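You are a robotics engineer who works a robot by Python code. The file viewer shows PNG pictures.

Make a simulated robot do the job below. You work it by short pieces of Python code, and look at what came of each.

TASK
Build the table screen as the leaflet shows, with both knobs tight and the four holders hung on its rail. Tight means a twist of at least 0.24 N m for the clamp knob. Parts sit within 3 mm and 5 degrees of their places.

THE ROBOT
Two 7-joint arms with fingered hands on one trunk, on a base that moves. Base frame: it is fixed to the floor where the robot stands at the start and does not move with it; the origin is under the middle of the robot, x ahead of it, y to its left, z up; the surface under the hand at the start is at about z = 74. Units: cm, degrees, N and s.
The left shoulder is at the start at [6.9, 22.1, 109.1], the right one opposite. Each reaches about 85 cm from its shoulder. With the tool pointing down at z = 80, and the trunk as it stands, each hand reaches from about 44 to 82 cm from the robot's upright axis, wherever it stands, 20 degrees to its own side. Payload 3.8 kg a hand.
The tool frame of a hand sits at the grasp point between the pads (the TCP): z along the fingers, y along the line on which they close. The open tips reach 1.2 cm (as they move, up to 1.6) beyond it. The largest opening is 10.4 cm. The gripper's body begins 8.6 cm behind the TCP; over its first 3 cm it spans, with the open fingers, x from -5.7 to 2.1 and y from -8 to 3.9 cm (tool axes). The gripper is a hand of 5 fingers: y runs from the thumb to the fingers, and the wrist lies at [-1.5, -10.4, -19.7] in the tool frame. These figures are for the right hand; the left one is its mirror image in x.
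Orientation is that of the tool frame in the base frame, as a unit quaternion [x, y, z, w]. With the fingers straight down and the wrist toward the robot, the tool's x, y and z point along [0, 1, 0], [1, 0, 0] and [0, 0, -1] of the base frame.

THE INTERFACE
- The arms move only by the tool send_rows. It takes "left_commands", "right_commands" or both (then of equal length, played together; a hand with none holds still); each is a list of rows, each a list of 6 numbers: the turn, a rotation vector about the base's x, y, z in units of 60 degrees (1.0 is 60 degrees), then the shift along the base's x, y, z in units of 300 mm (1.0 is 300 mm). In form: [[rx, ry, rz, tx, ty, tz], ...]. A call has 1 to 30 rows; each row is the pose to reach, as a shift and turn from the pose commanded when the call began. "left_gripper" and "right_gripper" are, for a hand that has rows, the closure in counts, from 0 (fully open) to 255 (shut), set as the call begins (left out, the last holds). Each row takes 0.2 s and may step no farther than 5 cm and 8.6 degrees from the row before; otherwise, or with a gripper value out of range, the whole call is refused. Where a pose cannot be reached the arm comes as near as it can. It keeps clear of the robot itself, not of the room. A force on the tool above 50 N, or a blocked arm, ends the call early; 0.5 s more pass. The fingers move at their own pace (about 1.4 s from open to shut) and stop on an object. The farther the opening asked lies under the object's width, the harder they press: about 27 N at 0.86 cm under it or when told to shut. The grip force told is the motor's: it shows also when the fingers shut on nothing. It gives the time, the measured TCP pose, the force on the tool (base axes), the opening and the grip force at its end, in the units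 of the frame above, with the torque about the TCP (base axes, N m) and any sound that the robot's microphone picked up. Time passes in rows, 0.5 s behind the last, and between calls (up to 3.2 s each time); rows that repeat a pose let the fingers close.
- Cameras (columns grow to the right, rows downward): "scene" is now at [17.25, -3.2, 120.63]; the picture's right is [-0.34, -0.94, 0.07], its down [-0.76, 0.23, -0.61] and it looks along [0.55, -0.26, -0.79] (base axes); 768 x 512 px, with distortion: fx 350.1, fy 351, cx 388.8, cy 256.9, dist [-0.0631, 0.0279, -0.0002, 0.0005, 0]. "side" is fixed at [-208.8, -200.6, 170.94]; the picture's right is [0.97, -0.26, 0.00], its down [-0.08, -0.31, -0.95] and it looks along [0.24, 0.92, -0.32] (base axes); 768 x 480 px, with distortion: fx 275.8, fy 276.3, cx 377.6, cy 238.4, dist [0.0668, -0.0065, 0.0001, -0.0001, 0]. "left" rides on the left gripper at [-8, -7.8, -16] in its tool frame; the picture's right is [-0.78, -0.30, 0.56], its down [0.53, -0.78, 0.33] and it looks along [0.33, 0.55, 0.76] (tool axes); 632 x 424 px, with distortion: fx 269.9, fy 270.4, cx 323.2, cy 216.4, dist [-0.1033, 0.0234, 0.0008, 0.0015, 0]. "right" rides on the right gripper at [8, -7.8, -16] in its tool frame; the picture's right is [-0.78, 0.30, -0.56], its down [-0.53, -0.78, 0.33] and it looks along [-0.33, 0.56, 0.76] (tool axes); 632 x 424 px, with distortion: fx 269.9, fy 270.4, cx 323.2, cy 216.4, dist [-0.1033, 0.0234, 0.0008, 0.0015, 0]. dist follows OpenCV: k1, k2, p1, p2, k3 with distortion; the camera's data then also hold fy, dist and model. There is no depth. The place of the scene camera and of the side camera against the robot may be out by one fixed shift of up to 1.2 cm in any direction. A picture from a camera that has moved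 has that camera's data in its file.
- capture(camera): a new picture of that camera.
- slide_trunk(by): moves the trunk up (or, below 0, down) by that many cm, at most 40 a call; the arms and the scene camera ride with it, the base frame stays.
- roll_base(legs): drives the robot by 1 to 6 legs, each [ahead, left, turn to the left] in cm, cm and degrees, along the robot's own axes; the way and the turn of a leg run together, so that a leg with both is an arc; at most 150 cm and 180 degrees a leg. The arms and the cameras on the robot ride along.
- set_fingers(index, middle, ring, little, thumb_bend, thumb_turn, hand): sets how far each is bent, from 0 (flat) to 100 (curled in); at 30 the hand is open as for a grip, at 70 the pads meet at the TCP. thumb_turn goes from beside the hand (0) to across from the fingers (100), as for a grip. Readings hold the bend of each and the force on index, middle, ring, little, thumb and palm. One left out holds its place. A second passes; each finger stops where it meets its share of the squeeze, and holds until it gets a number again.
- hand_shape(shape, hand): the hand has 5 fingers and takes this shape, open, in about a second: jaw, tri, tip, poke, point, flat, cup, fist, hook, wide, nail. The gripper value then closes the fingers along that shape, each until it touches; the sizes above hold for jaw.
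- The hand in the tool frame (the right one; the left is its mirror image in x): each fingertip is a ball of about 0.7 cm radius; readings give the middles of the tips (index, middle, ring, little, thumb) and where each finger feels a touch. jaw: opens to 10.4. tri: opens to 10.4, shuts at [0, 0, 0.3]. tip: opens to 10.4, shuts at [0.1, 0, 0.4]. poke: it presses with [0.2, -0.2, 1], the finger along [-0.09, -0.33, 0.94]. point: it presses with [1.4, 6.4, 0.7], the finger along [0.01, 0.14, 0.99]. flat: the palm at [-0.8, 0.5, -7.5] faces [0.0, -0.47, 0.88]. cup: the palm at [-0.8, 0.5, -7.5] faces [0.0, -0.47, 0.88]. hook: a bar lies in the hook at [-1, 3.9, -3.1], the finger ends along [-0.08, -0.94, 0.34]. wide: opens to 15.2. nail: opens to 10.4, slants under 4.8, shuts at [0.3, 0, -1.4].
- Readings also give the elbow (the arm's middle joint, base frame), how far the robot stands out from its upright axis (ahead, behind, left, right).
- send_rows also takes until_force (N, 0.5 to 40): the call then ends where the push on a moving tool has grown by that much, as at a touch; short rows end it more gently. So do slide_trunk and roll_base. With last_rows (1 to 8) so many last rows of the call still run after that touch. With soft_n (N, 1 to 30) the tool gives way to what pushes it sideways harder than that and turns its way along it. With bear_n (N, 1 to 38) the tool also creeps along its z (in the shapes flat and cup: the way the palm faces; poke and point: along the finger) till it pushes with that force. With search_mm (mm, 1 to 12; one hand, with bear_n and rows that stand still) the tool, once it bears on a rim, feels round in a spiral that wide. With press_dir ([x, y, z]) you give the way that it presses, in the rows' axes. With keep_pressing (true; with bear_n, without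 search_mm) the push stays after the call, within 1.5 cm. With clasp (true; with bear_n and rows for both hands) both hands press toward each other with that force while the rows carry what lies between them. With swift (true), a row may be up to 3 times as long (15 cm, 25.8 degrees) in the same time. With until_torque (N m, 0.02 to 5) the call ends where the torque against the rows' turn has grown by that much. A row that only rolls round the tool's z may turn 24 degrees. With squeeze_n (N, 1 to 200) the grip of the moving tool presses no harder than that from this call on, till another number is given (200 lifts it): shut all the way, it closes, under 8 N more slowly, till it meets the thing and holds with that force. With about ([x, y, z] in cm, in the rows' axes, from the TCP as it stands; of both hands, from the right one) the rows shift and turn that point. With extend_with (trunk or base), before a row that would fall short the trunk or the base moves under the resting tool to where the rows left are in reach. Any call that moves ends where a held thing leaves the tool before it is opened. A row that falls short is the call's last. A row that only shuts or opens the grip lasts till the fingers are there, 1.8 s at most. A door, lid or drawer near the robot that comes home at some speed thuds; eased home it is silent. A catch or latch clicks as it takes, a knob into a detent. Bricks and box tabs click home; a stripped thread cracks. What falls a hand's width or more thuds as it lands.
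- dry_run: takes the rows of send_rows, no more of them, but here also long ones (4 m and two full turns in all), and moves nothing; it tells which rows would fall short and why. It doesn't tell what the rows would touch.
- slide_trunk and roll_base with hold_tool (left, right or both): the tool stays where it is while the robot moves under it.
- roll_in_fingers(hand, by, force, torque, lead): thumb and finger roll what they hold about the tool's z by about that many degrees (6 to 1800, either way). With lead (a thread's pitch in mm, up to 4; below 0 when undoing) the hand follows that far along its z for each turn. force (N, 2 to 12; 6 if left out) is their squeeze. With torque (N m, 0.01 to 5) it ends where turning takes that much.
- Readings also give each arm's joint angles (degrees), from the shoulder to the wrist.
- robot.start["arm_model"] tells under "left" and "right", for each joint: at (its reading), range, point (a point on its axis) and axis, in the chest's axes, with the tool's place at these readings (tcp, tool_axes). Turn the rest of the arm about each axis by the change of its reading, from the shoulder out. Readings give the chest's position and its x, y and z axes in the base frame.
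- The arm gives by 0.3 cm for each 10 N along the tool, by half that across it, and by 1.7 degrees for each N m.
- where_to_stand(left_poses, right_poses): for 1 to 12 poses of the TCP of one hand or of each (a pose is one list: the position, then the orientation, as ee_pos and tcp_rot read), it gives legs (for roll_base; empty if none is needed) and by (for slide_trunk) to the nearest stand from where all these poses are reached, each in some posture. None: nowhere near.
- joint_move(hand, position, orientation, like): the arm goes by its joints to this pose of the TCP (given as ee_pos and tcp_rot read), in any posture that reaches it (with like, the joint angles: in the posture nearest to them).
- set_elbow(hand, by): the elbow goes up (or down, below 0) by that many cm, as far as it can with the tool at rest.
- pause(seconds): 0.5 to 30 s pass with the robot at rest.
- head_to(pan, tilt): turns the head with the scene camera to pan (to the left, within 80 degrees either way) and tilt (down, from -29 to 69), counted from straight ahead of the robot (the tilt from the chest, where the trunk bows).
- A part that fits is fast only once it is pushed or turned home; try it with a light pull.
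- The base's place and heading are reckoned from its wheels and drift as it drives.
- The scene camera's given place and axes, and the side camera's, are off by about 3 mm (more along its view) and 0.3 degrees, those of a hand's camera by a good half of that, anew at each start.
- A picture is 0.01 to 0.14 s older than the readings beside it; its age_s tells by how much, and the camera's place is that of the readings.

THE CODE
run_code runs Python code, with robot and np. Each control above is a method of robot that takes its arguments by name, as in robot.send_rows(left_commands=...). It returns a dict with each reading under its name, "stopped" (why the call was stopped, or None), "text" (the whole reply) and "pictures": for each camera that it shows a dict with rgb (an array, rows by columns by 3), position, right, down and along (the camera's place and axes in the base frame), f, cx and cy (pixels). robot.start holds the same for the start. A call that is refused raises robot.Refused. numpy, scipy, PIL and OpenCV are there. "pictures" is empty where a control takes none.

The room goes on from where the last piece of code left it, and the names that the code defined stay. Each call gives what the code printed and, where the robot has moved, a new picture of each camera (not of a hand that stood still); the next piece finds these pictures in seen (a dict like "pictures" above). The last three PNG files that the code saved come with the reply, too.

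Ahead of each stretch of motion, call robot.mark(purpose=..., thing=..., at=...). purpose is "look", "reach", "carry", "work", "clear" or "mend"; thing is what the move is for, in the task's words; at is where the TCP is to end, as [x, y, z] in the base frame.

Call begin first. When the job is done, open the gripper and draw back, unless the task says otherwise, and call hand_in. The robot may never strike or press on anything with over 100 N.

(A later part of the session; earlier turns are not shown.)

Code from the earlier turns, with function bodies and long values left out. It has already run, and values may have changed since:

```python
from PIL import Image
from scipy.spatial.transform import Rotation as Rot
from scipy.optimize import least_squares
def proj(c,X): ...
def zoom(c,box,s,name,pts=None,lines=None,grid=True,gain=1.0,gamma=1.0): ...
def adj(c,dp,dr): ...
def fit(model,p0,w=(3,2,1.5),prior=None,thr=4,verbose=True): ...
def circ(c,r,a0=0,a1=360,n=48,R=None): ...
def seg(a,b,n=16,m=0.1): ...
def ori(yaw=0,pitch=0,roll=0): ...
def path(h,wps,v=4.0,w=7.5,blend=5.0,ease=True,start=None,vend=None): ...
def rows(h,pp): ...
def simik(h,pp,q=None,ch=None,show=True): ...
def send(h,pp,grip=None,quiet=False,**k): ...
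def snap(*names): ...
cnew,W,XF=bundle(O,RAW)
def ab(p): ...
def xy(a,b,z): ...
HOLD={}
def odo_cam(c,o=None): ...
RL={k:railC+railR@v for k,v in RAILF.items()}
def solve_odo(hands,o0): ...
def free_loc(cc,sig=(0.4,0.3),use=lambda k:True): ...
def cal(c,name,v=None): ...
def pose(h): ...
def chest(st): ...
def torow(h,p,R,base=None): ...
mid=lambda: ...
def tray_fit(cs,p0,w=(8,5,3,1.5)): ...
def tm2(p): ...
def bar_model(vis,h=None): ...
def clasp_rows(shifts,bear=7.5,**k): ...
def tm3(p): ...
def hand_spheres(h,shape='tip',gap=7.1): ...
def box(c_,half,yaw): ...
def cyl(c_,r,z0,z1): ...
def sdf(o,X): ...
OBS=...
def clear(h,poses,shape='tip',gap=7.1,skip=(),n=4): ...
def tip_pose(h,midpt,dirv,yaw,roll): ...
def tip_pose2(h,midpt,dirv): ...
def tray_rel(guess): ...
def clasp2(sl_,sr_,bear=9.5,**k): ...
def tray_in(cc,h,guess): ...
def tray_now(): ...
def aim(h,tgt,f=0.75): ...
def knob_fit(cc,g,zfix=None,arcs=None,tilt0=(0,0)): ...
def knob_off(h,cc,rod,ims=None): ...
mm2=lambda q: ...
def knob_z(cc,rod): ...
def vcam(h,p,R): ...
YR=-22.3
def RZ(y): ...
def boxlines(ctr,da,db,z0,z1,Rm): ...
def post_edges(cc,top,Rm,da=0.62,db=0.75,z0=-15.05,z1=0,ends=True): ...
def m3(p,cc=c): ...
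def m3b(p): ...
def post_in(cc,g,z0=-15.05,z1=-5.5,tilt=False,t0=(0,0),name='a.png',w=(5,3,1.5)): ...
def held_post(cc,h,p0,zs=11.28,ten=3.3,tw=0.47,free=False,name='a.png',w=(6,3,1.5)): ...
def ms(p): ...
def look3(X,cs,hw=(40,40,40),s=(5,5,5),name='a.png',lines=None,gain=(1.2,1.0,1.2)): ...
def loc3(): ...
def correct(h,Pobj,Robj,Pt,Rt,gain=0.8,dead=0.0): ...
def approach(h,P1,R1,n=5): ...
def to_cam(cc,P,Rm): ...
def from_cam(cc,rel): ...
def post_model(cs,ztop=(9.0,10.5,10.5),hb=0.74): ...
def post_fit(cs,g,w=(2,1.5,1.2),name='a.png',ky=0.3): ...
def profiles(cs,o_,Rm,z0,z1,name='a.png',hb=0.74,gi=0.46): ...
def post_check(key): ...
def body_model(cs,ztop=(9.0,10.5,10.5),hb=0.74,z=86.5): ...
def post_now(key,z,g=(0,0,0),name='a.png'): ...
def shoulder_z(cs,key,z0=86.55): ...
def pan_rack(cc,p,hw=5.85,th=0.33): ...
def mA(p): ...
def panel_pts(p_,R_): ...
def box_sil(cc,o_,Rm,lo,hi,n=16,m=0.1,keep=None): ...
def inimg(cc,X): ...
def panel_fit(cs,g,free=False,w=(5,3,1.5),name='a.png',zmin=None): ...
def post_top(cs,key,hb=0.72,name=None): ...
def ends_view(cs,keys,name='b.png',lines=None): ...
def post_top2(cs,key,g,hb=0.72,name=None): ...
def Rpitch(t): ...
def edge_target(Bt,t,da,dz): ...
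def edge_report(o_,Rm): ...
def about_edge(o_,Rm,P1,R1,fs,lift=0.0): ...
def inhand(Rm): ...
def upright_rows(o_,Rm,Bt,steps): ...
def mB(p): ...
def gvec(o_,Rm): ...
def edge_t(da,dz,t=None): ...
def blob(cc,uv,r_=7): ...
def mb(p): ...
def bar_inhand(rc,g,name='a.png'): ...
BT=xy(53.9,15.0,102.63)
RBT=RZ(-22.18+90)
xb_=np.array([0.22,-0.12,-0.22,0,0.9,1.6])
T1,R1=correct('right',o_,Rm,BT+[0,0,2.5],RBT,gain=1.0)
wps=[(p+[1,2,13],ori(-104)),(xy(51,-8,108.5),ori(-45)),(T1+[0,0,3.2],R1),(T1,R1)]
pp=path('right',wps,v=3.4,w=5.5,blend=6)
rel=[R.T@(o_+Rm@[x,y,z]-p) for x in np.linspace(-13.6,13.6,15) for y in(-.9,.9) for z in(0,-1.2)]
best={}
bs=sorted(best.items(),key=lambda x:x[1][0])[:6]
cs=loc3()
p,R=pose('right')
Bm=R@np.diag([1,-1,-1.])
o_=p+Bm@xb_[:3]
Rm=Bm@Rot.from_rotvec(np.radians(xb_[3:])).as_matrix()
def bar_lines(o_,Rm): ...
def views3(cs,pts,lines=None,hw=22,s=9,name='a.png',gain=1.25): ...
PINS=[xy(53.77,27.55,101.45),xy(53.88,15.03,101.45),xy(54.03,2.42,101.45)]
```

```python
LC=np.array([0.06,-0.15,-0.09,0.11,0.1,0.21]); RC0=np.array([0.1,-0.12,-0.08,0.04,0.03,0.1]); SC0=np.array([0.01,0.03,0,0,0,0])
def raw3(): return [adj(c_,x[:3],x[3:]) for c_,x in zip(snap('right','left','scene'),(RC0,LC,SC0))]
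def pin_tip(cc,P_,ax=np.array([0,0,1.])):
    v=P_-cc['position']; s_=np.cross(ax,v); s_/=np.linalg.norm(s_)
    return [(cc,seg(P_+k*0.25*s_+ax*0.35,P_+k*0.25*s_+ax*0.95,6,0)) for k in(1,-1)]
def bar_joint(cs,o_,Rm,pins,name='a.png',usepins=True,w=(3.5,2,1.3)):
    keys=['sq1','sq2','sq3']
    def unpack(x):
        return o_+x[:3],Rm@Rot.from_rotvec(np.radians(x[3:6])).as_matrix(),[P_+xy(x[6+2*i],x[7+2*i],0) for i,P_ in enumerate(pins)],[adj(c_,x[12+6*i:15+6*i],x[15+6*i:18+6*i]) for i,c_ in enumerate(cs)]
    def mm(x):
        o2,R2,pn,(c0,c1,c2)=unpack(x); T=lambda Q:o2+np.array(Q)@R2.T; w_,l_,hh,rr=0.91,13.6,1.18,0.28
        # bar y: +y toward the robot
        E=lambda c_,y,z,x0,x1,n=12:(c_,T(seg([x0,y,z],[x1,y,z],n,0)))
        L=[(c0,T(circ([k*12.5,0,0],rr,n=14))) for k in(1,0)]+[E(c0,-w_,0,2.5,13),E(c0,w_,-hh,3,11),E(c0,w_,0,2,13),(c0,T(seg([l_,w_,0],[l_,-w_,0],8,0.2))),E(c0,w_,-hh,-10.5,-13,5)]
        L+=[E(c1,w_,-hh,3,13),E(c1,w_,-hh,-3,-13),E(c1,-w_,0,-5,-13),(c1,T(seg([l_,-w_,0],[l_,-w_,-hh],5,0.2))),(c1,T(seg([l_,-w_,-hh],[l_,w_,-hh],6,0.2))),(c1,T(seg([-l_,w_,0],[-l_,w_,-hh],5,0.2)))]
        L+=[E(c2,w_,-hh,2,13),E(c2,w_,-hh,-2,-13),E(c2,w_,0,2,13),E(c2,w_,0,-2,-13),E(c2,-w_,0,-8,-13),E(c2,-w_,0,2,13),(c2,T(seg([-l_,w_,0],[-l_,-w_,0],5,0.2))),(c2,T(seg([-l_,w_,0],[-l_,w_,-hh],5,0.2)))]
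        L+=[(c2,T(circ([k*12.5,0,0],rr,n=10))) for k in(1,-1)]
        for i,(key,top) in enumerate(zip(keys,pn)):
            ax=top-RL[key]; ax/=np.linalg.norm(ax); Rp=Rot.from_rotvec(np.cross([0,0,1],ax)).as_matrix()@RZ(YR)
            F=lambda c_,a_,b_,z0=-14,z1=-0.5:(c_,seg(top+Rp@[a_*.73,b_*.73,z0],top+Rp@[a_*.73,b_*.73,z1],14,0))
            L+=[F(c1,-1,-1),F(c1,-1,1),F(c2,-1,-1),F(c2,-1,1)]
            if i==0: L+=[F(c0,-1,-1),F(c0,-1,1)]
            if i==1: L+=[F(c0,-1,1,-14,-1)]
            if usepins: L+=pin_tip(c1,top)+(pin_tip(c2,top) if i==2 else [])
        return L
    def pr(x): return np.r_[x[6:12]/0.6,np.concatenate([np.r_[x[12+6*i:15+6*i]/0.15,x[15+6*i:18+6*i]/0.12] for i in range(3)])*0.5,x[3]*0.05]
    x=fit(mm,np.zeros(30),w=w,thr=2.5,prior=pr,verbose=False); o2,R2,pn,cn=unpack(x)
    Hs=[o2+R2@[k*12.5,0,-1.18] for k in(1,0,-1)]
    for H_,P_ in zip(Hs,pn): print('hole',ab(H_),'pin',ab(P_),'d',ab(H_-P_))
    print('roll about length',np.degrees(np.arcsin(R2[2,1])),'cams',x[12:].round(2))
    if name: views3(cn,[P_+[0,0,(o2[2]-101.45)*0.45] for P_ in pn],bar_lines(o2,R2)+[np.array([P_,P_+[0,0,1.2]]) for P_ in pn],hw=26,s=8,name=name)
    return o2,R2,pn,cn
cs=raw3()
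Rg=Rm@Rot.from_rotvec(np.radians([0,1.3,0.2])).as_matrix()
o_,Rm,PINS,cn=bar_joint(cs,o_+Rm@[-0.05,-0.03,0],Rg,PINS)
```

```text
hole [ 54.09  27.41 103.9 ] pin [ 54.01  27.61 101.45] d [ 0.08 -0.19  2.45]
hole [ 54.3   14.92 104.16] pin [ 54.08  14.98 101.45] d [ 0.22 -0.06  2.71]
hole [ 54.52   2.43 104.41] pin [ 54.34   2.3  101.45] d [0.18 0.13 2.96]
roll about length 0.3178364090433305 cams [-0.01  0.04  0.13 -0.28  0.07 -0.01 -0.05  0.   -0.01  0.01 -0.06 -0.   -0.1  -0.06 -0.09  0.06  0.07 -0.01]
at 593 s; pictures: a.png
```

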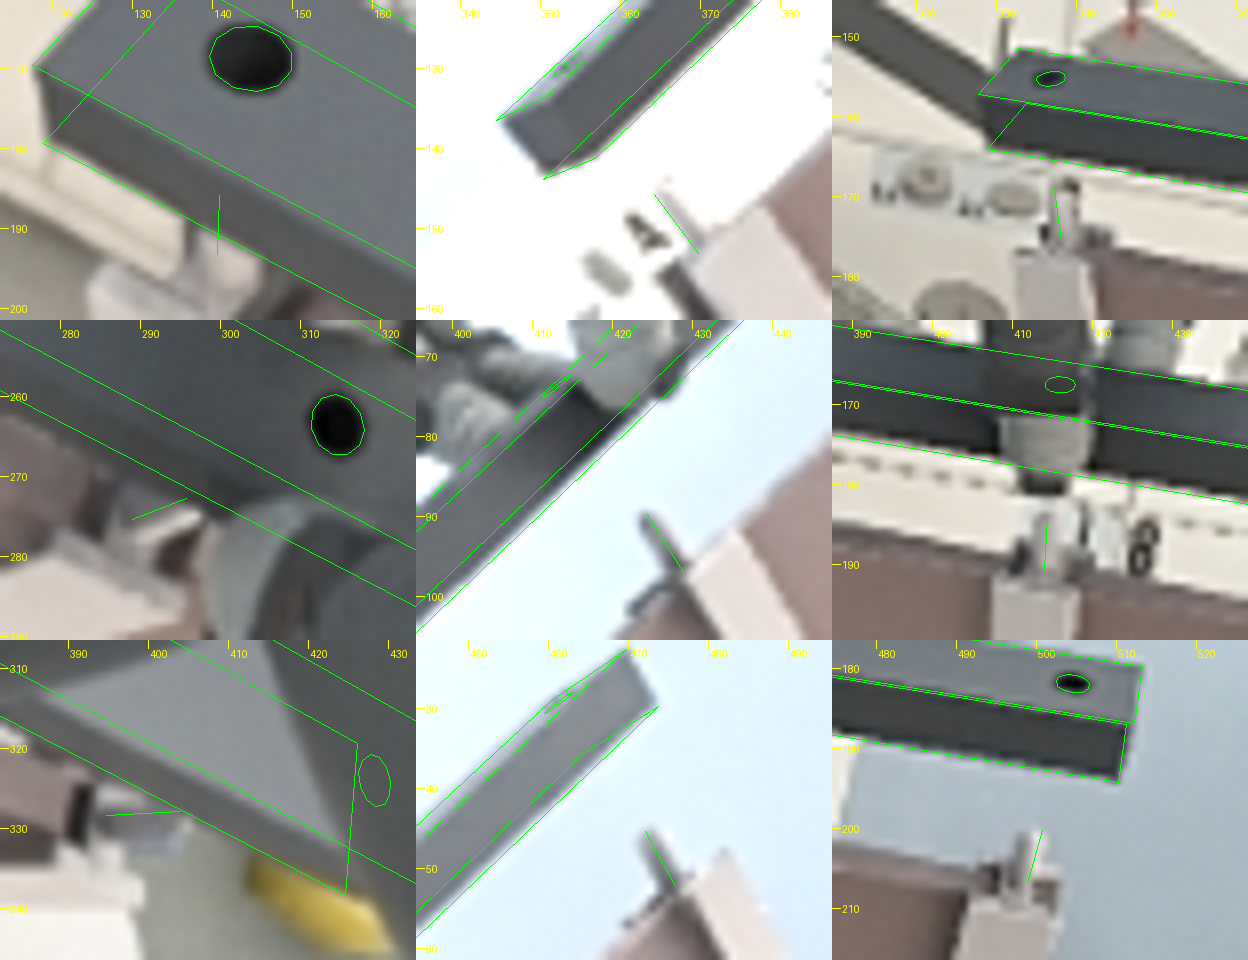

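```python
def post_lines(P_,h=0.74):
    Rp=RZ(YR); T=lambda Q:P_+np.array(Q)@Rp.T
    return [T([[-h,h,-2],[-h,h,0],[-h,-h,0],[-h,-h,-2]]),T([[h,h,0],[h,-h,0]]),T([[0,0,0],[0,0,1.2]])]
views3(cn,[P_+[0,0,0.2] for P_ in PINS],sum([post_lines(P_) for P_ in PINS],[]),hw=14,s=15,name='a.png',gain=1.0)
views3(cn,[P_+[0,0,0.2] for P_ in PINS],None,hw=14,s=15,name='b.png',gain=1.0)
```

```text
at 593 s; pictures: a.png, b.png
```

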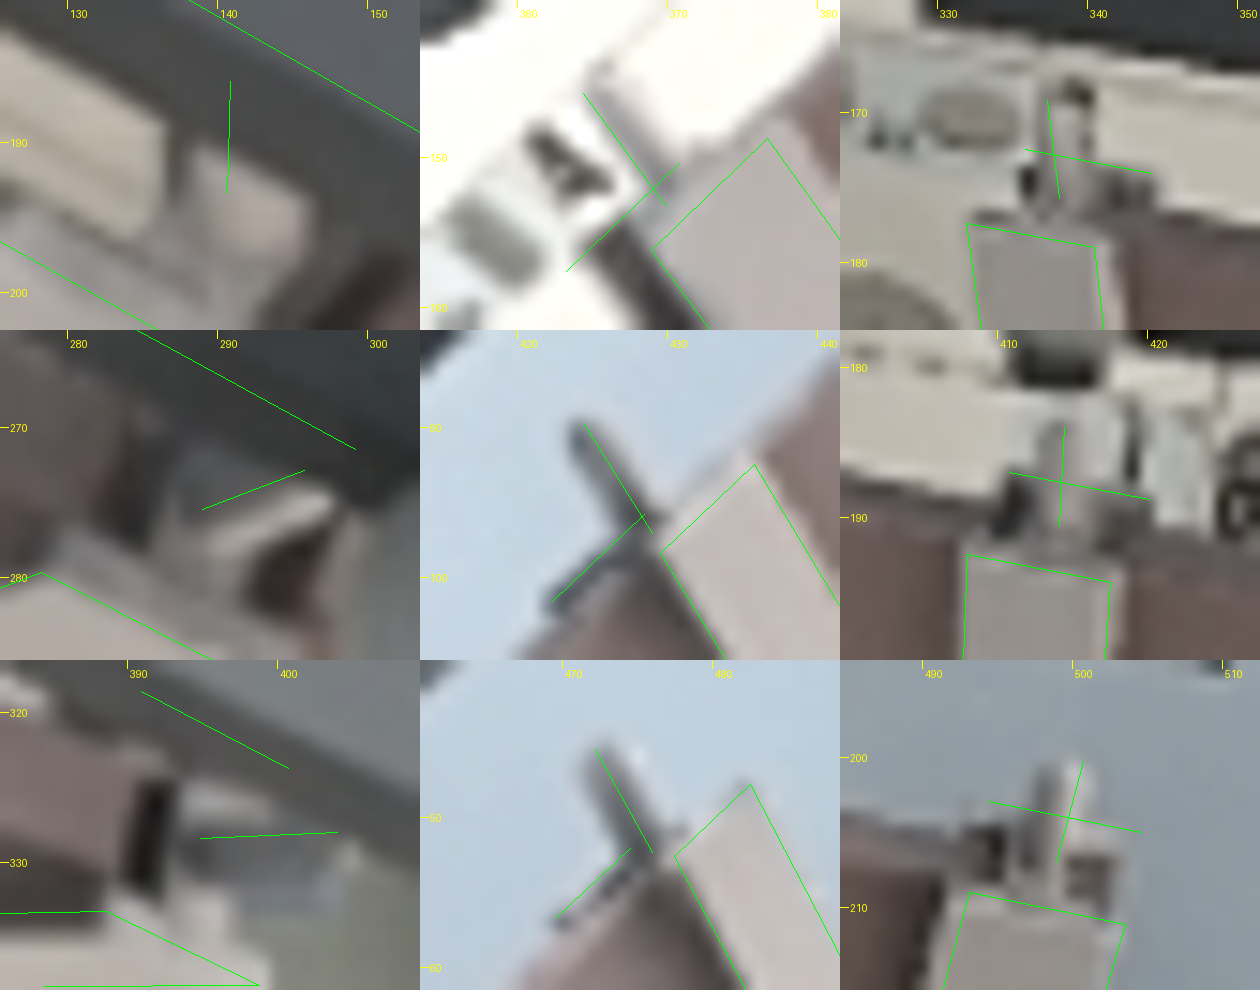

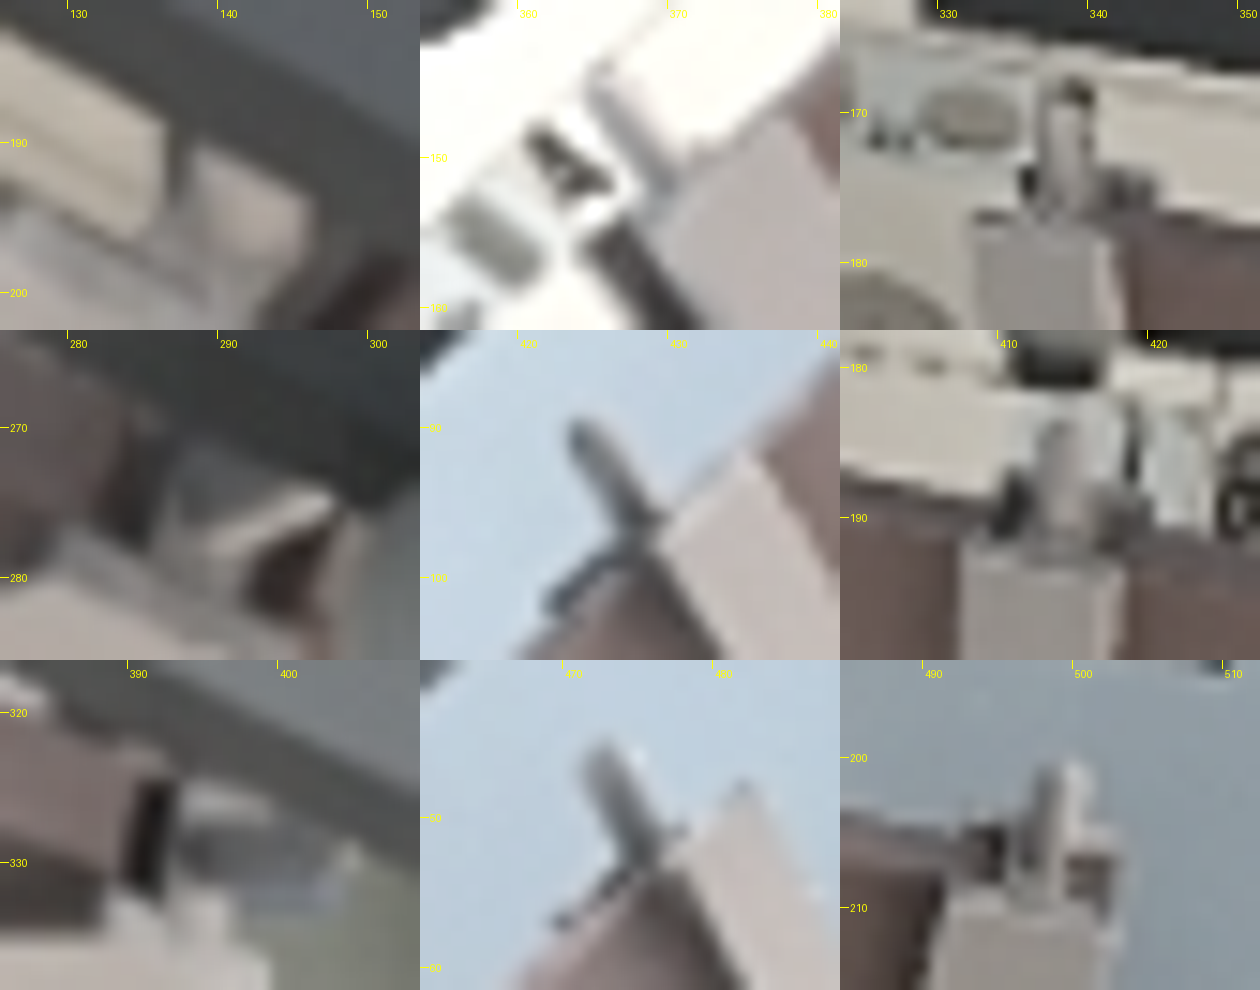

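```python
meas=[[(140.4,193),(367.8,148.5),(338.6,172.5)],[(293,275),(426.4,93.0),(414.1,187)],[(399,330),(474.3,48.7),(498.9,204)]]
def pin_from(cn,uvs,g):
    def f(x):
        P_=np.r_[x,101.45]; r_=[]
        for cc,uv in zip(cn,uvs):
            if uv is None: continue
            A_,B_=proj(cc,[P_,P_+[0,0,1.2]]); t=(B_-A_)/np.linalg.norm(B_-A_); r_.append(np.cross(np.r_[t,0],np.r_[np.array(uv)-A_,0])[2])
        return r_
    s_=least_squares(f,g[:2]); return np.r_[s_.x,101.45],s_.fun
PN=[]
for uvs,g,k in zip(meas,PINS,(1,0,-1)):
    P_,e=pin_from(cn,uvs,g); PN.append(P_); print(ab(P_),np.round(e,2),'hole-pin',ab(o_+Rm@[k*12.5,0,-1.18]-P_))
```

```text
[ 53.87  27.52 101.45] [-0.29 -0.05  0.78] hole-pin [ 0.22 -0.1   2.45]
[ 53.99  14.99 101.45] [ 0.28 -0.47  0.03] hole-pin [ 0.31 -0.07  2.71]
[ 54.13   2.43 101.45] [ 0.23 -0.38  0.12] hole-pin [ 0.39 -0.01  2.96]
at 593 s; pictures: none, as the robot has not moved
```

```python
PINS=PN
def bar_target(pins,dz):
    c_=np.mean(pins,0); d=pins[0]-pins[2]; return c_+[0,0,1.18+dz],RZ(np.degrees(np.arctan2(d[1],d[0])))
ot,Rt=bar_target(PINS,1.45)
P1_,R1_=correct('right',o_,Rm,ot,Rt,gain=0.8)
robot.mark(purpose='carry',thing='top bar',at=[float(x) for x in P1_])
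p0,R0_=pose('right')
r=send('right',approach('right',P1_,R1_,5),until_force=2.5)
def carried(o_,Rm,p0,R0_):
    p,R=pose('right'); dR=R@R0_.T; return p+dR@(o_-p0),dR@Rm
og,Rg=carried(o_,Rm,p0,R0_)
cs=raw3(); o_,Rm,pn,cn=bar_joint(cs,og,Rg,PINS,w=(2,1.5,1.2),name=None,usepins=False)
views3(cn,[P_+[0,0,0.9] for P_ in PINS],[np.array([o_+Rm@[k*12.5,0,0],o_+Rm@[k*12.5,0,-2.6]]) for k in(1,0,-1)]+bar_lines(o_,Rm)[1:],hw=17,s=12,name='a.png',gain=1.0)
```

```text
t 594.5 stopped: None
  right [ 55.13  -7.1  103.97] z [ 0.02  0.03 -1.  ] y [ 0.91 -0.41  0.01] F [0.0, 0.8, -0.7] M [0.0, -0.02, 0.0] gap 1.19 grip 9.3 ff [5.2, 3.7, 0.0, 0.1, 9.1, 0.0]
   q [96.2, 25.2, -86.2, 95.3, 54.2, -92.1, 89.3] tips [[0.92, 1.23, 0.45], [-0.93, 1.31, 0.3], [-2.51, -0.42, -6.55], [-3.58, -0.5, -6.99], [0.0, -1.5, 0.29]]
   right_touch : [[0.85, 0.84, 0.44], [-0.87, 0.85, 0.3], None, None, [0.02, -0.95, 0.31]]
   right joints allow a turn about the tool's z of : [90.0, -160.0]
hole [ 53.9   27.27 102.67] pin [ 53.82  27.42 101.45] d [ 0.08 -0.14  1.22]
hole [ 54.04  14.78 102.68] pin [ 54.08  14.97 101.45] d [-0.04 -0.19  1.23]
hole [ 54.17   2.28 102.69] pin [ 54.2    2.44 101.45] d [-0.03 -0.16  1.24]
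roll about length 0.08714583738783988 cams [-0.06  0.13  0.12 -0.2   0.1   0.   -0.02  0.05 -0.05  0.03  0.01  0.   -0.07 -0.07 -0.03  0.09 -0.   -0.01]
at 595 s; pictures: scene, right, side, a.png
```

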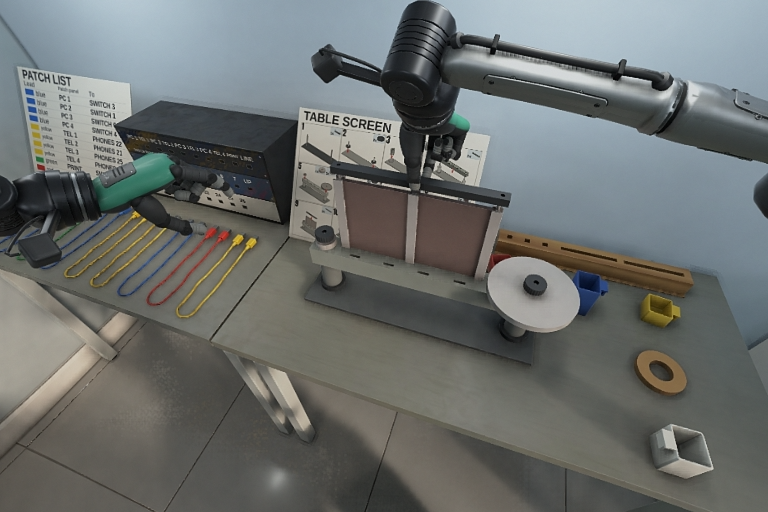

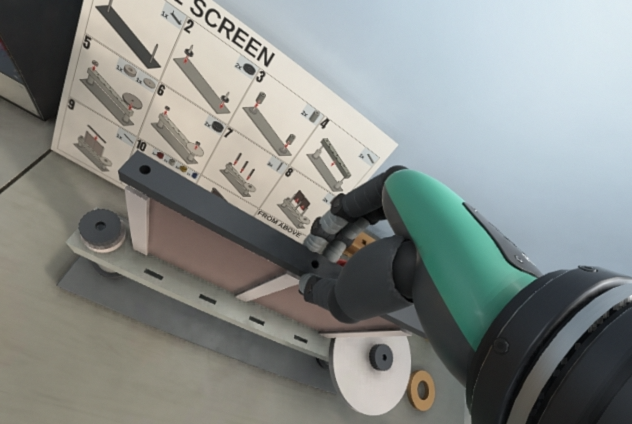

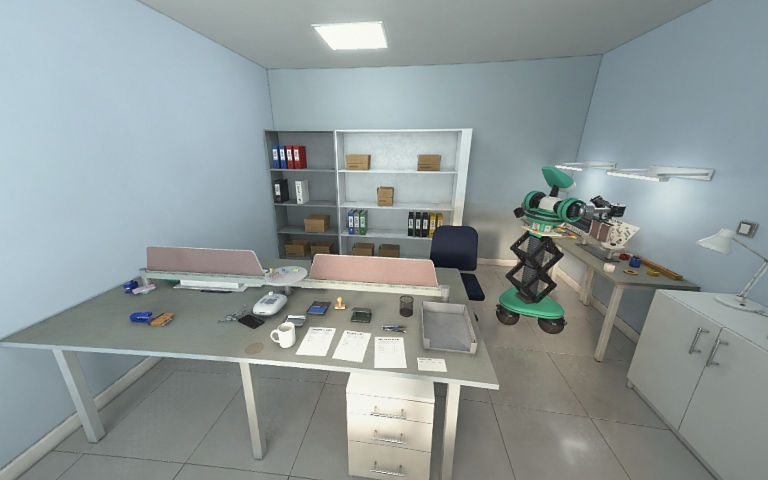

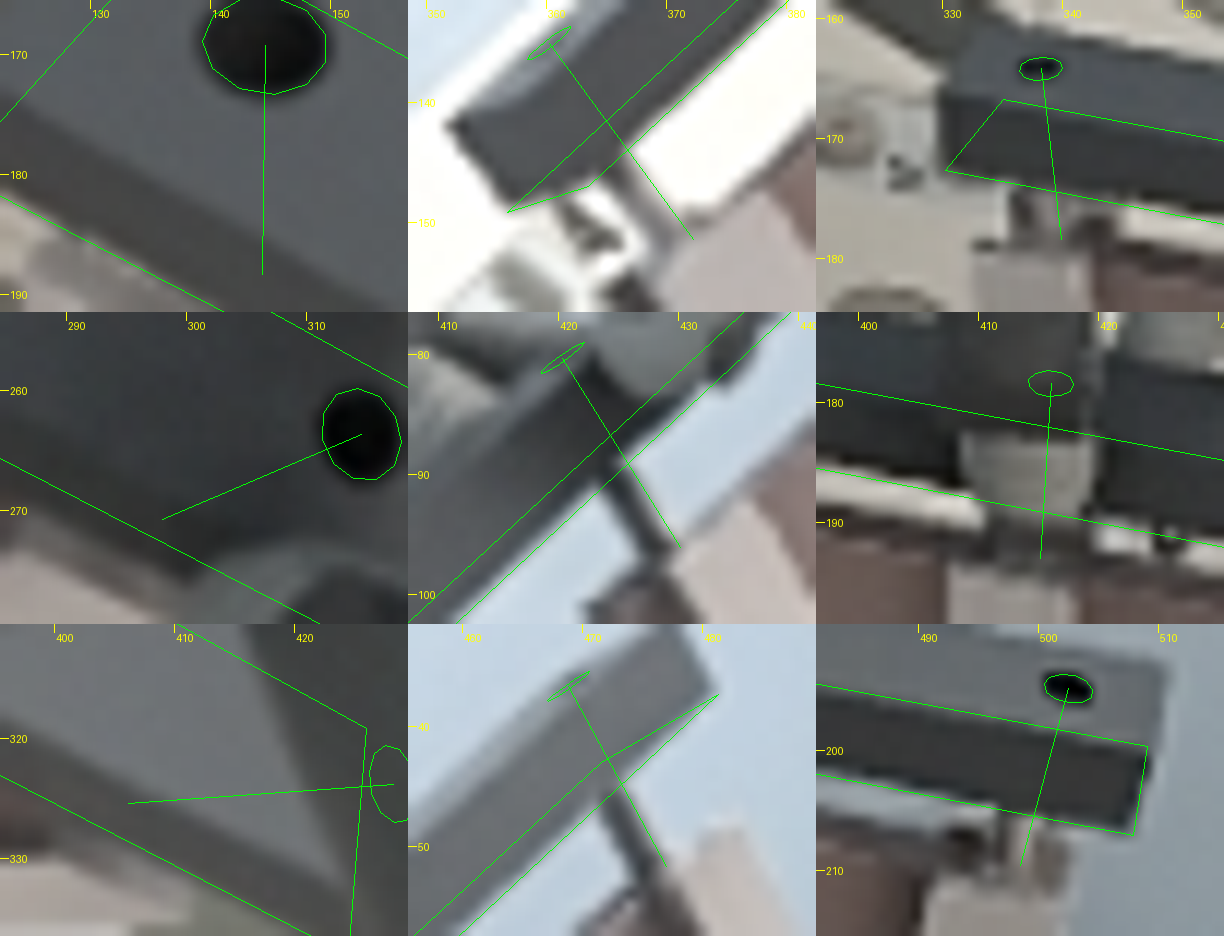

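```python
p0,R0_=pose('right'); d=xy(-0.01,0.13,0)
robot.mark(purpose='carry',thing='top bar',at=[float(x) for x in p0+d+[0,0,-1.25]])
r=send('right',[(p0+d*0.7,R0_),(p0+d,R0_)]+[(p0+d+[0,0,-z],R0_) for z in(0.12,0.28,0.45,0.62,0.8,1.0,1.2)],until_force=3.5)
og,Rg=carried(o_,Rm,p0,R0_)
cs=raw3(); o_,Rm,pn,cn=bar_joint(cs,og,Rg,PINS,w=(3,2,1.2),name=None,usepins=False)
views3(cn,[P_+[0,0,0.9] for P_ in PINS],None,hw=17,s=12,name='a.png',gain=1.1)
```

```text
t 596.7 stopped: None
  right [ 55.16  -7.05 102.74] z [ 0.02  0.03 -1.  ] y [ 0.91 -0.41  0.01] F [0.3, 0.3, -1.4] M [0.03, 0.01, 0.01] gap 1.22 grip 8.7 ff [4.8, 3.7, 0.0, 0.0, 8.4, 0.0]
   q [95.0, 25.0, -86.8, 95.3, 53.0, -91.4, 90.0] tips [[0.85, 1.16, 0.4], [-0.82, 1.33, 0.25], [-2.51, -0.42, -6.55], [-3.58, -0.5, -6.99], [-0.02, -1.23, 0.36]]
   right_touch : [[0.93, 0.94, 0.35], [-0.89, 0.91, 0.34], None, None, [-0.02, -0.91, 0.34]]
   right joints allow a turn about the tool's z of : [90.0, -160.0]
hole [ 53.78  27.48 101.43] pin [ 53.7   27.42 101.45] d [ 0.08  0.06 -0.02]
hole [ 54.09  14.98 101.42] pin [ 54.02  14.96 101.45] d [ 0.07  0.02 -0.03]
hole [ 54.4    2.49 101.41] pin [ 54.26   2.45 101.45] d [ 0.14  0.03 -0.04]
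roll about length 0.7629341244502417 cams [ 0.1  -0.03  0.05 -0.06  0.02 -0.   -0.04  0.06 -0.04 -0.02  0.04  0.02 -0.1  -0.04 -0.01  0.08 -0.03 -0.02]
at 597 s; pictures: scene, right, side, a.png
```

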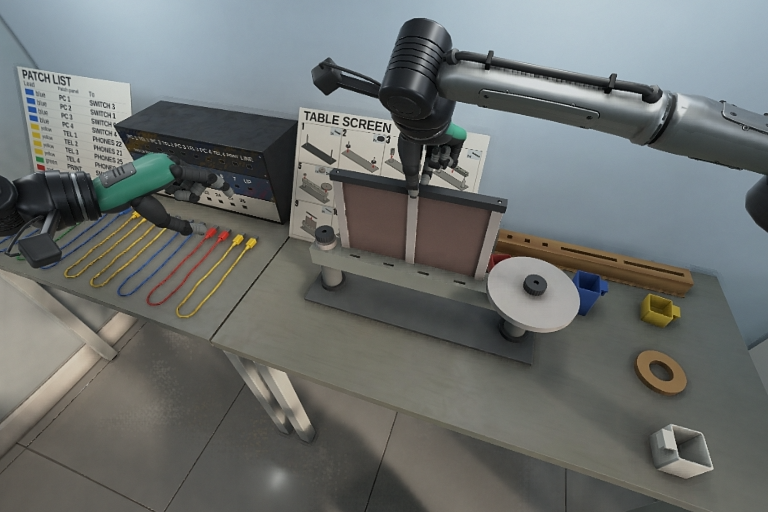

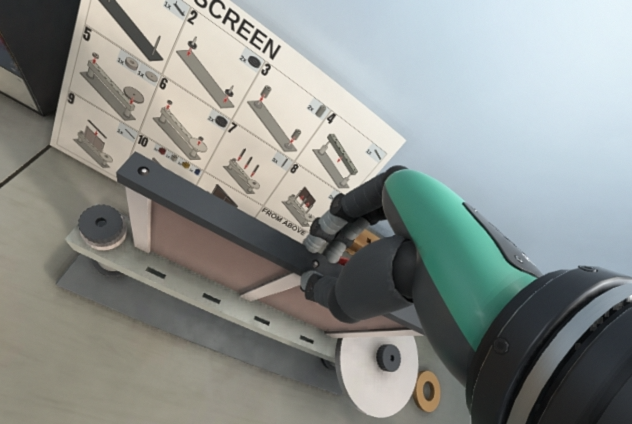

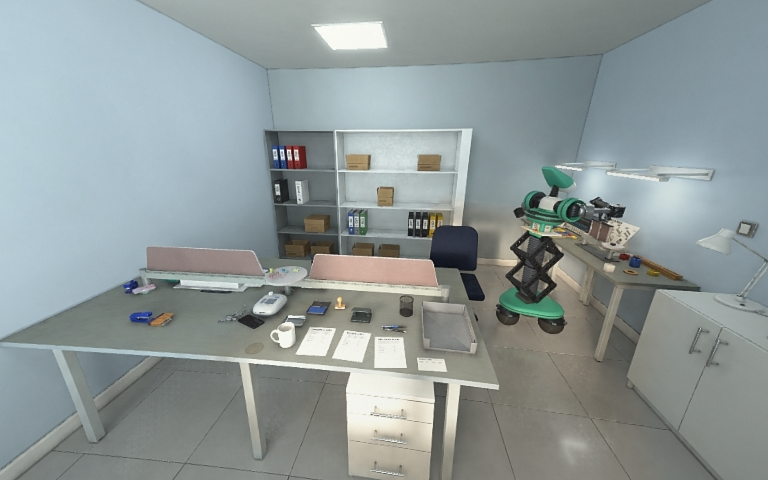

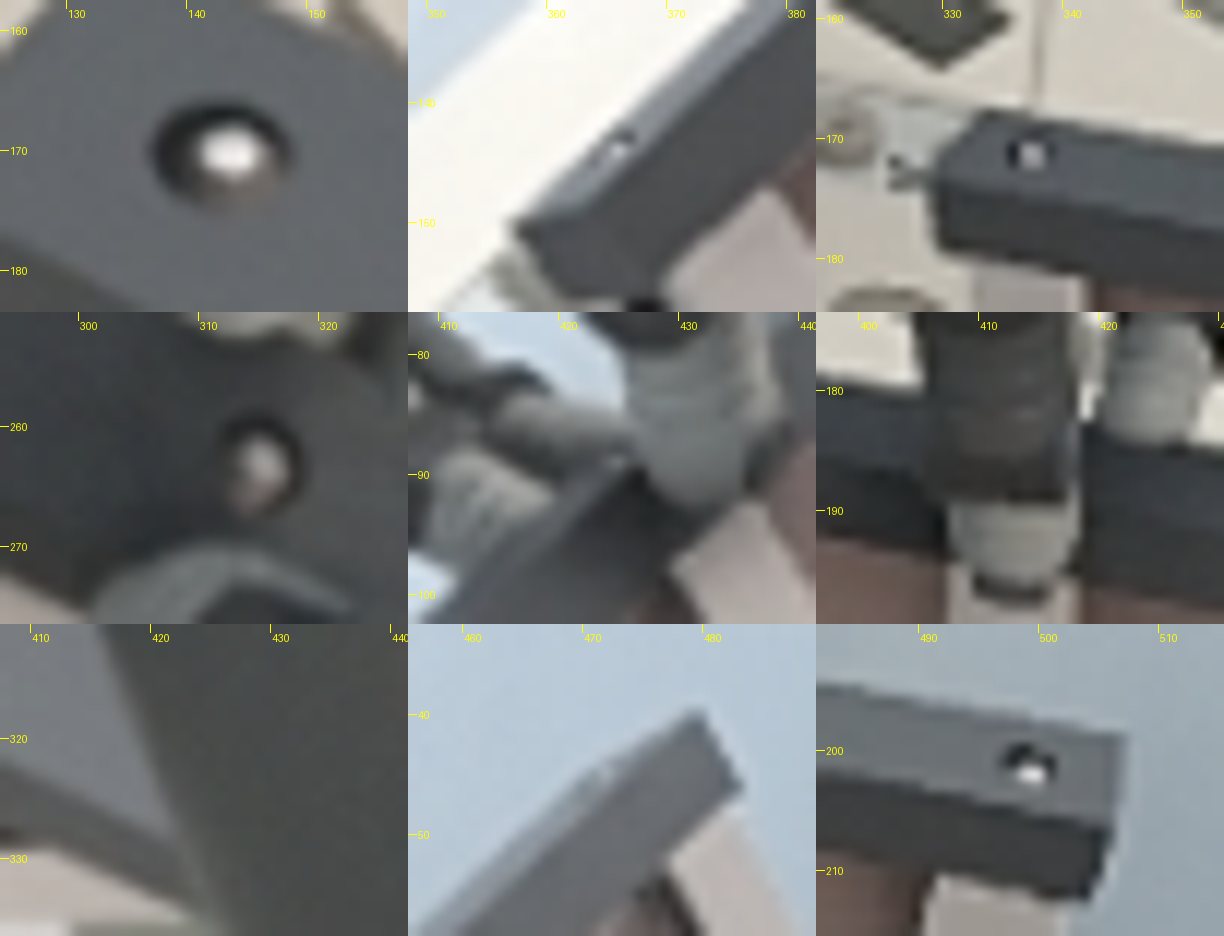

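```python
p0,R0_=pose('right')
robot.mark(purpose='work',thing='top bar, pressed home on the posts',at=[float(x) for x in p0+[0,0,-0.3]])
r=send('right',[(p0+[0,0,-z],R0_) for z in(0.12,0.24,0.36,0.48,0.6,0.72)],until_force=7)
cs=raw3(); o_,Rm,pn,cn=bar_joint(cs,o_,Rm,pn,w=(2,1.5,1.2),name=None,usepins=False)
views3(cn,[P_+[0,0,0.9] for P_ in PINS],None,hw=17,s=12,name='a.png',gain=1.1)
```

```text
t 598.4 stopped: stopped in row 6 (right hand): the force on the tool changed by as much as was asked; the commanded pose now lies on the row's line, as far along as the tool got
  right [ 55.16  -7.06 102.78] z [ 0.03  0.03 -1.  ] y [ 0.91 -0.41  0.01] F [0.2, -0.4, 1.8] M [0.03, 0.0, -0.02] gap 1.23 grip 8.8 ff [5.1, 3.5, 0.0, 0.0, 8.7, 0.0]
   q [94.7, 25.1, -86.8, 95.3, 52.5, -91.2, 90.1] tips [[0.85, 1.16, 0.4], [-0.82, 1.33, 0.25], [-2.51, -0.42, -6.55], [-3.58, -0.5, -6.99], [-0.02, -1.23, 0.36]]
   right_touch : [[0.93, 0.79, 0.41], [-0.9, 0.84, 0.28], None, None, [-0.01, -0.83, 0.34]]
   right joints allow a turn about the tool's z of : [90.0, -160.0]
   stopped in row 6 (right hand) : the force on the tool changed by as much as was asked; the commanded pose now lies on the row's line, as far along as the tool got
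hole [ 53.96  27.49 101.39] pin [ 53.85  27.41 101.45] d [ 0.11  0.09 -0.06]
hole [ 54.18  15.   101.36] pin [ 54.06  15.   101.45] d [ 0.12 -0.   -0.09]
hole [ 54.41   2.5  101.33] pin [ 54.29   2.46 101.45] d [ 0.12  0.04 -0.12]
roll about length 0.7489900470797507 cams [ 0.1  -0.08  0.08 -0.08  0.01 -0.09 -0.03  0.06 -0.09  0.01  0.03  0.04 -0.09 -0.03  0.01  0.04 -0.02  0.01]
at 598 s; pictures: scene, side, a.png
```

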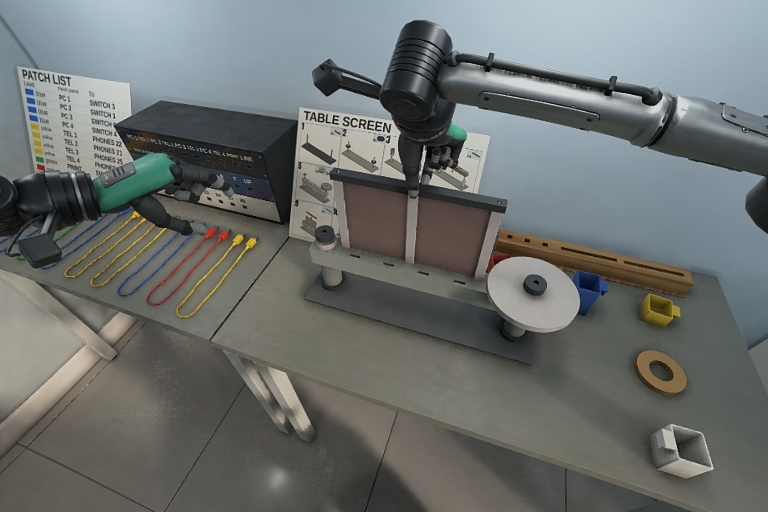

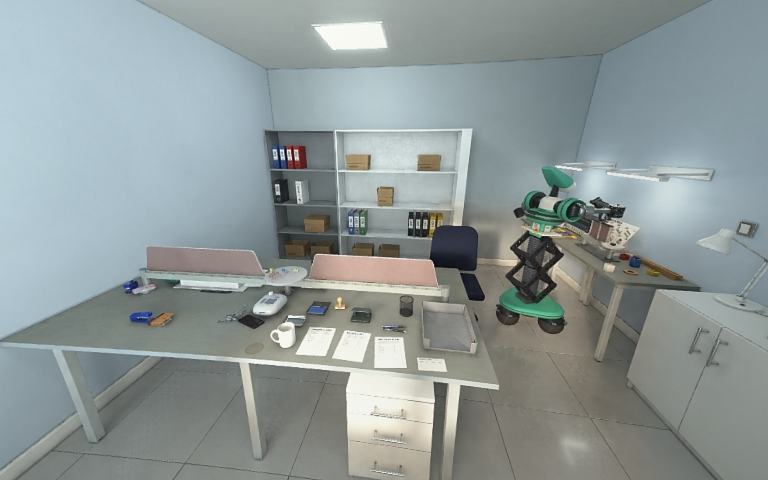

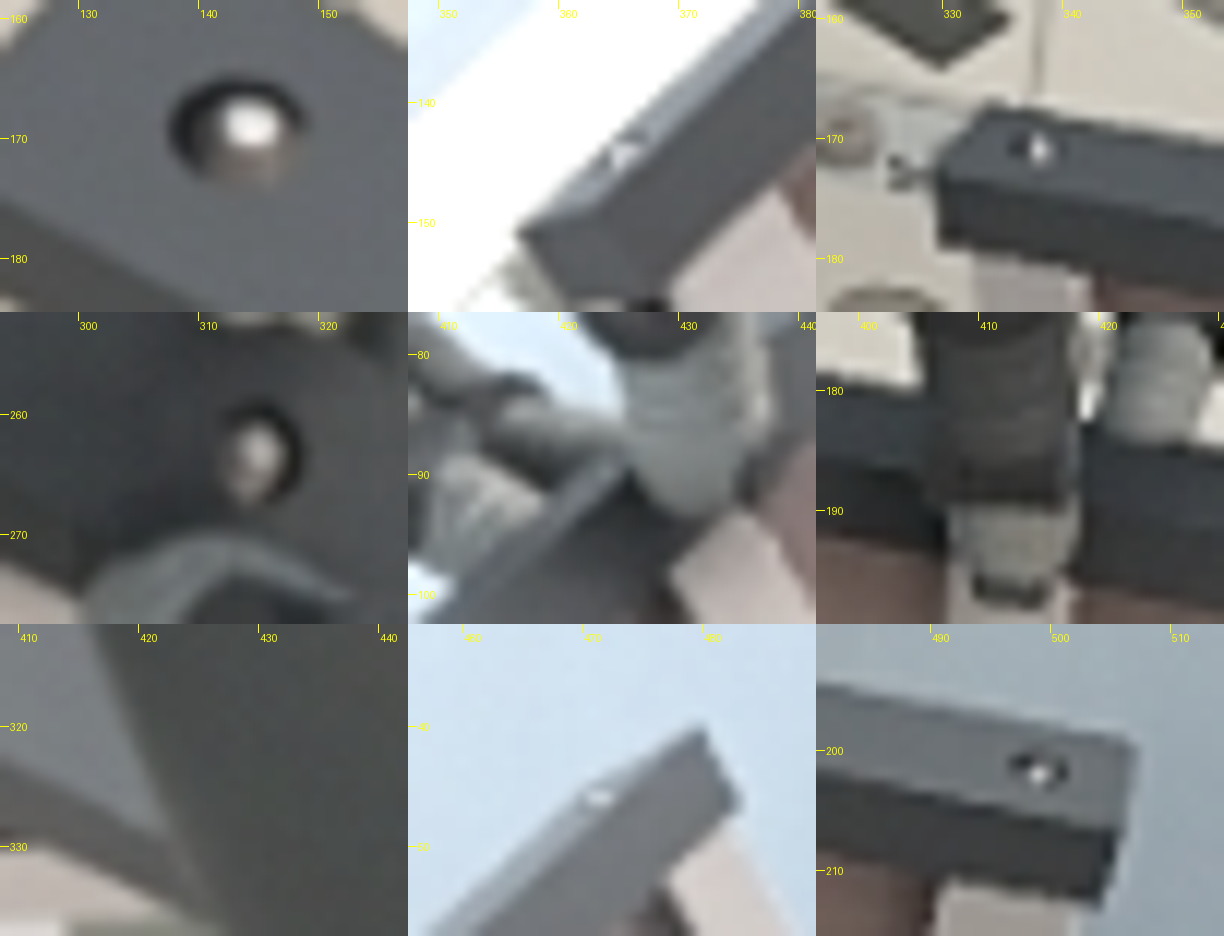

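```python
print(HOLD)
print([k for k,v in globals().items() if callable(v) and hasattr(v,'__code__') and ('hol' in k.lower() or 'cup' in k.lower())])
print({k:(np.round(v['position'],0),v['rgb'].shape) for k,v in W.items()} if isinstance(W,dict) else [(np.round(v['position'],0),v['rgb'].shape) for v in W])
allc={k:v for k,v in globals().items() if isinstance(v,dict) and 'rgb' in v}
for nm,h_ in HOLD.items():
    X=np.array(h_[:3]) if not isinstance(h_,dict) else None
    out=[]
    for k,cc in list(allc.items())+([('W%s'%k,v) for k,v in (W.items() if isinstance(W,dict) else enumerate(W))]):
        try:
            if inimg(cc,X[None])[0] and (X-cc['position'])@cc['along']>0: out.append((round(np.linalg.norm(X-cc['position'])/cc['f']*10,2),k))
        except Exception as e: pass
    print(nm,sorted(out)[:8])
```

```text
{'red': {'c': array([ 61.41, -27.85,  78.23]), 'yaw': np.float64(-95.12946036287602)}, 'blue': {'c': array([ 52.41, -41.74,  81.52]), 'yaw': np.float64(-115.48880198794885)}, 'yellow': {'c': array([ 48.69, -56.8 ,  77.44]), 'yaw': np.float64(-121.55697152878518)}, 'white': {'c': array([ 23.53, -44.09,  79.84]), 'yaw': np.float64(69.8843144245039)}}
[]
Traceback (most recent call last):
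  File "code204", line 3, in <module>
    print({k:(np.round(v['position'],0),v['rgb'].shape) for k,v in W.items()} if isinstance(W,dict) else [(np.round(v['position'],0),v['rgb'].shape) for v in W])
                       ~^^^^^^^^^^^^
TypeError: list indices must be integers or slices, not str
at 598 s; pictures: none, as the robot has not moved
```

```python
allc={}
def collect(nm,v,d=0):
    if isinstance(v,dict) and 'rgb' in v and 'position' in v: allc[nm]=v
    elif d<2 and isinstance(v,dict):
        for k,x in list(v.items())[:200]: collect(f'{nm}.{k}',x,d+1)
    elif d<2 and isinstance(v,(list,tuple)) and len(v)<60:
        for k,x in enumerate(v): collect(f'{nm}[{k}]',x,d+1)
for k,v in list(globals().items()):
    if k not in('allc','__builtins__'): collect(k,v)
print(len(allc))
best={}
for nm,h_ in HOLD.items():
    X=h_['c']; out=[]; seenp=set()
    for k,cc in allc.items():
        try:
            key=tuple(np.round(np.r_[cc['position'],cc['along']*20],0))
            if key in seenp: continue
            if (X-cc['position'])@cc['along']>0 and inimg(cc,X[None])[0]:
                seenp.add(key); v=RZ(h_['yaw']).T@(cc['position']-X)
                out.append((round(float(np.linalg.norm(v)/cc['f']*10),2),k,v.round(0).tolist()))
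        except Exception as e: pass
    best[nm]=sorted(out); print(nm,*best[nm][:7],sep='\n   ')
```

```text
163
red
   (0.72, 'RAW.R7[0]', [-2.0, -8.0, 18.0])
   (0.72, 'V.R7', [-2.0, -8.0, 18.0])
   (0.81, 'RAW.R6[0]', [-2.0, -8.0, 20.0])
   (0.82, 'V.R6', [-2.0, -8.0, 20.0])
   (1.03, 'RAW.R4[0]', [-2.0, -10.0, 26.0])
   (1.07, 'RAW.R12[0]', [4.0, -24.0, 15.0])
   (1.25, 'vis[1][0]', [-17.0, -18.0, 23.0])
blue
   (0.8, 'RAW.R7[0]', [-15.0, -6.0, 14.0])
   (0.8, 'V.R7', [-15.0, -6.0, 14.0])
   (0.85, 'RAW.R12[0]', [-4.0, -19.0, 12.0])
   (0.88, 'RAW.R6[0]', [-15.0, -6.0, 17.0])
   (0.88, 'V.R6', [-15.0, -6.0, 17.0])
   (0.9, 'RAW.L16[0]', [5.0, -19.0, 15.0])
   (0.93, 'W.L17', [8.0, -19.0, 14.0])
yellow
   (0.96, 'r_', [2.0, -19.0, 17.0])
   (1.08, 'RAW.R16[0]', [11.0, -20.0, 18.0])
   (1.1, 'W.R17', [9.0, -20.0, 19.0])
   (1.11, 'W.L17', [-5.0, -23.0, 18.0])
   (1.14, 'RAW.L16[0]', [-8.0, -23.0, 19.0])
   (1.25, 'RAW.R12[0]', [-17.0, -24.0, 16.0])
   (1.25, 'RAW.R14[0]', [1.0, -25.0, 22.0])
white
   (0.75, 'RAW.R14[0]', [0.0, -3.0, 20.0])
   (1.27, 'W.L18', [14.0, -7.0, 30.0])
   (1.6, 'W.S17', [33.0, 20.0, 41.0])
   (1.6, 's', [33.0, 20.0, 41.0])
   (1.66, 'S.pictures.scene', [36.0, 20.0, 41.0])
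   (1.88, 'RAW.R10[0]', [49.0, 6.0, 13.0])
   (1.91, 'RAW.R9[0]', [48.0, 6.0, 17.0])
at 598 s; pictures: none, as the robot has not moved
```

```python
def crop_at(cc,X,hwcm=4.2,size=400,lines=None,gain=1.3,gamma=0.8):
    u_,v_=proj(cc,X)[0]; hw=int(hwcm*cc['f']/np.linalg.norm(X-cc['position'])*1.15)+1
    return zoom(cc,(int(u_)-hw,int(v_)-hw,int(u_)+hw,int(v_)+hw),size/(2*hw),None,gain=gain,gamma=gamma,lines=None if lines is None else [proj(cc,e) for e in lines])
def sheet(ims,n,name):
    w_=max(i.width for i in ims); h_=max(i.height for i in ims); o=Image.new('RGB',(w_*n,h_*((len(ims)+n-1)//n)))
    for k,i in enumerate(ims): o.paste(i,(w_*(k%n),h_*(k//n)))
    o.save(name)
picks=[('red','V.R7'),('red','RAW.R12[0]'),('blue','RAW.R12[0]'),('blue','W.L17'),('yellow','r_'),('yellow','W.R17'),('white','RAW.R14[0]'),('white','W.L18'),('white','W.S17')]
sheet([crop_at(allc[k],HOLD[nm]['c']+RZ(HOLD[nm]['yaw'])@[0.8,0,-1],size=420) for nm,k in picks],3,'a.png')
```

```text
at 598 s; pictures: a.png
```

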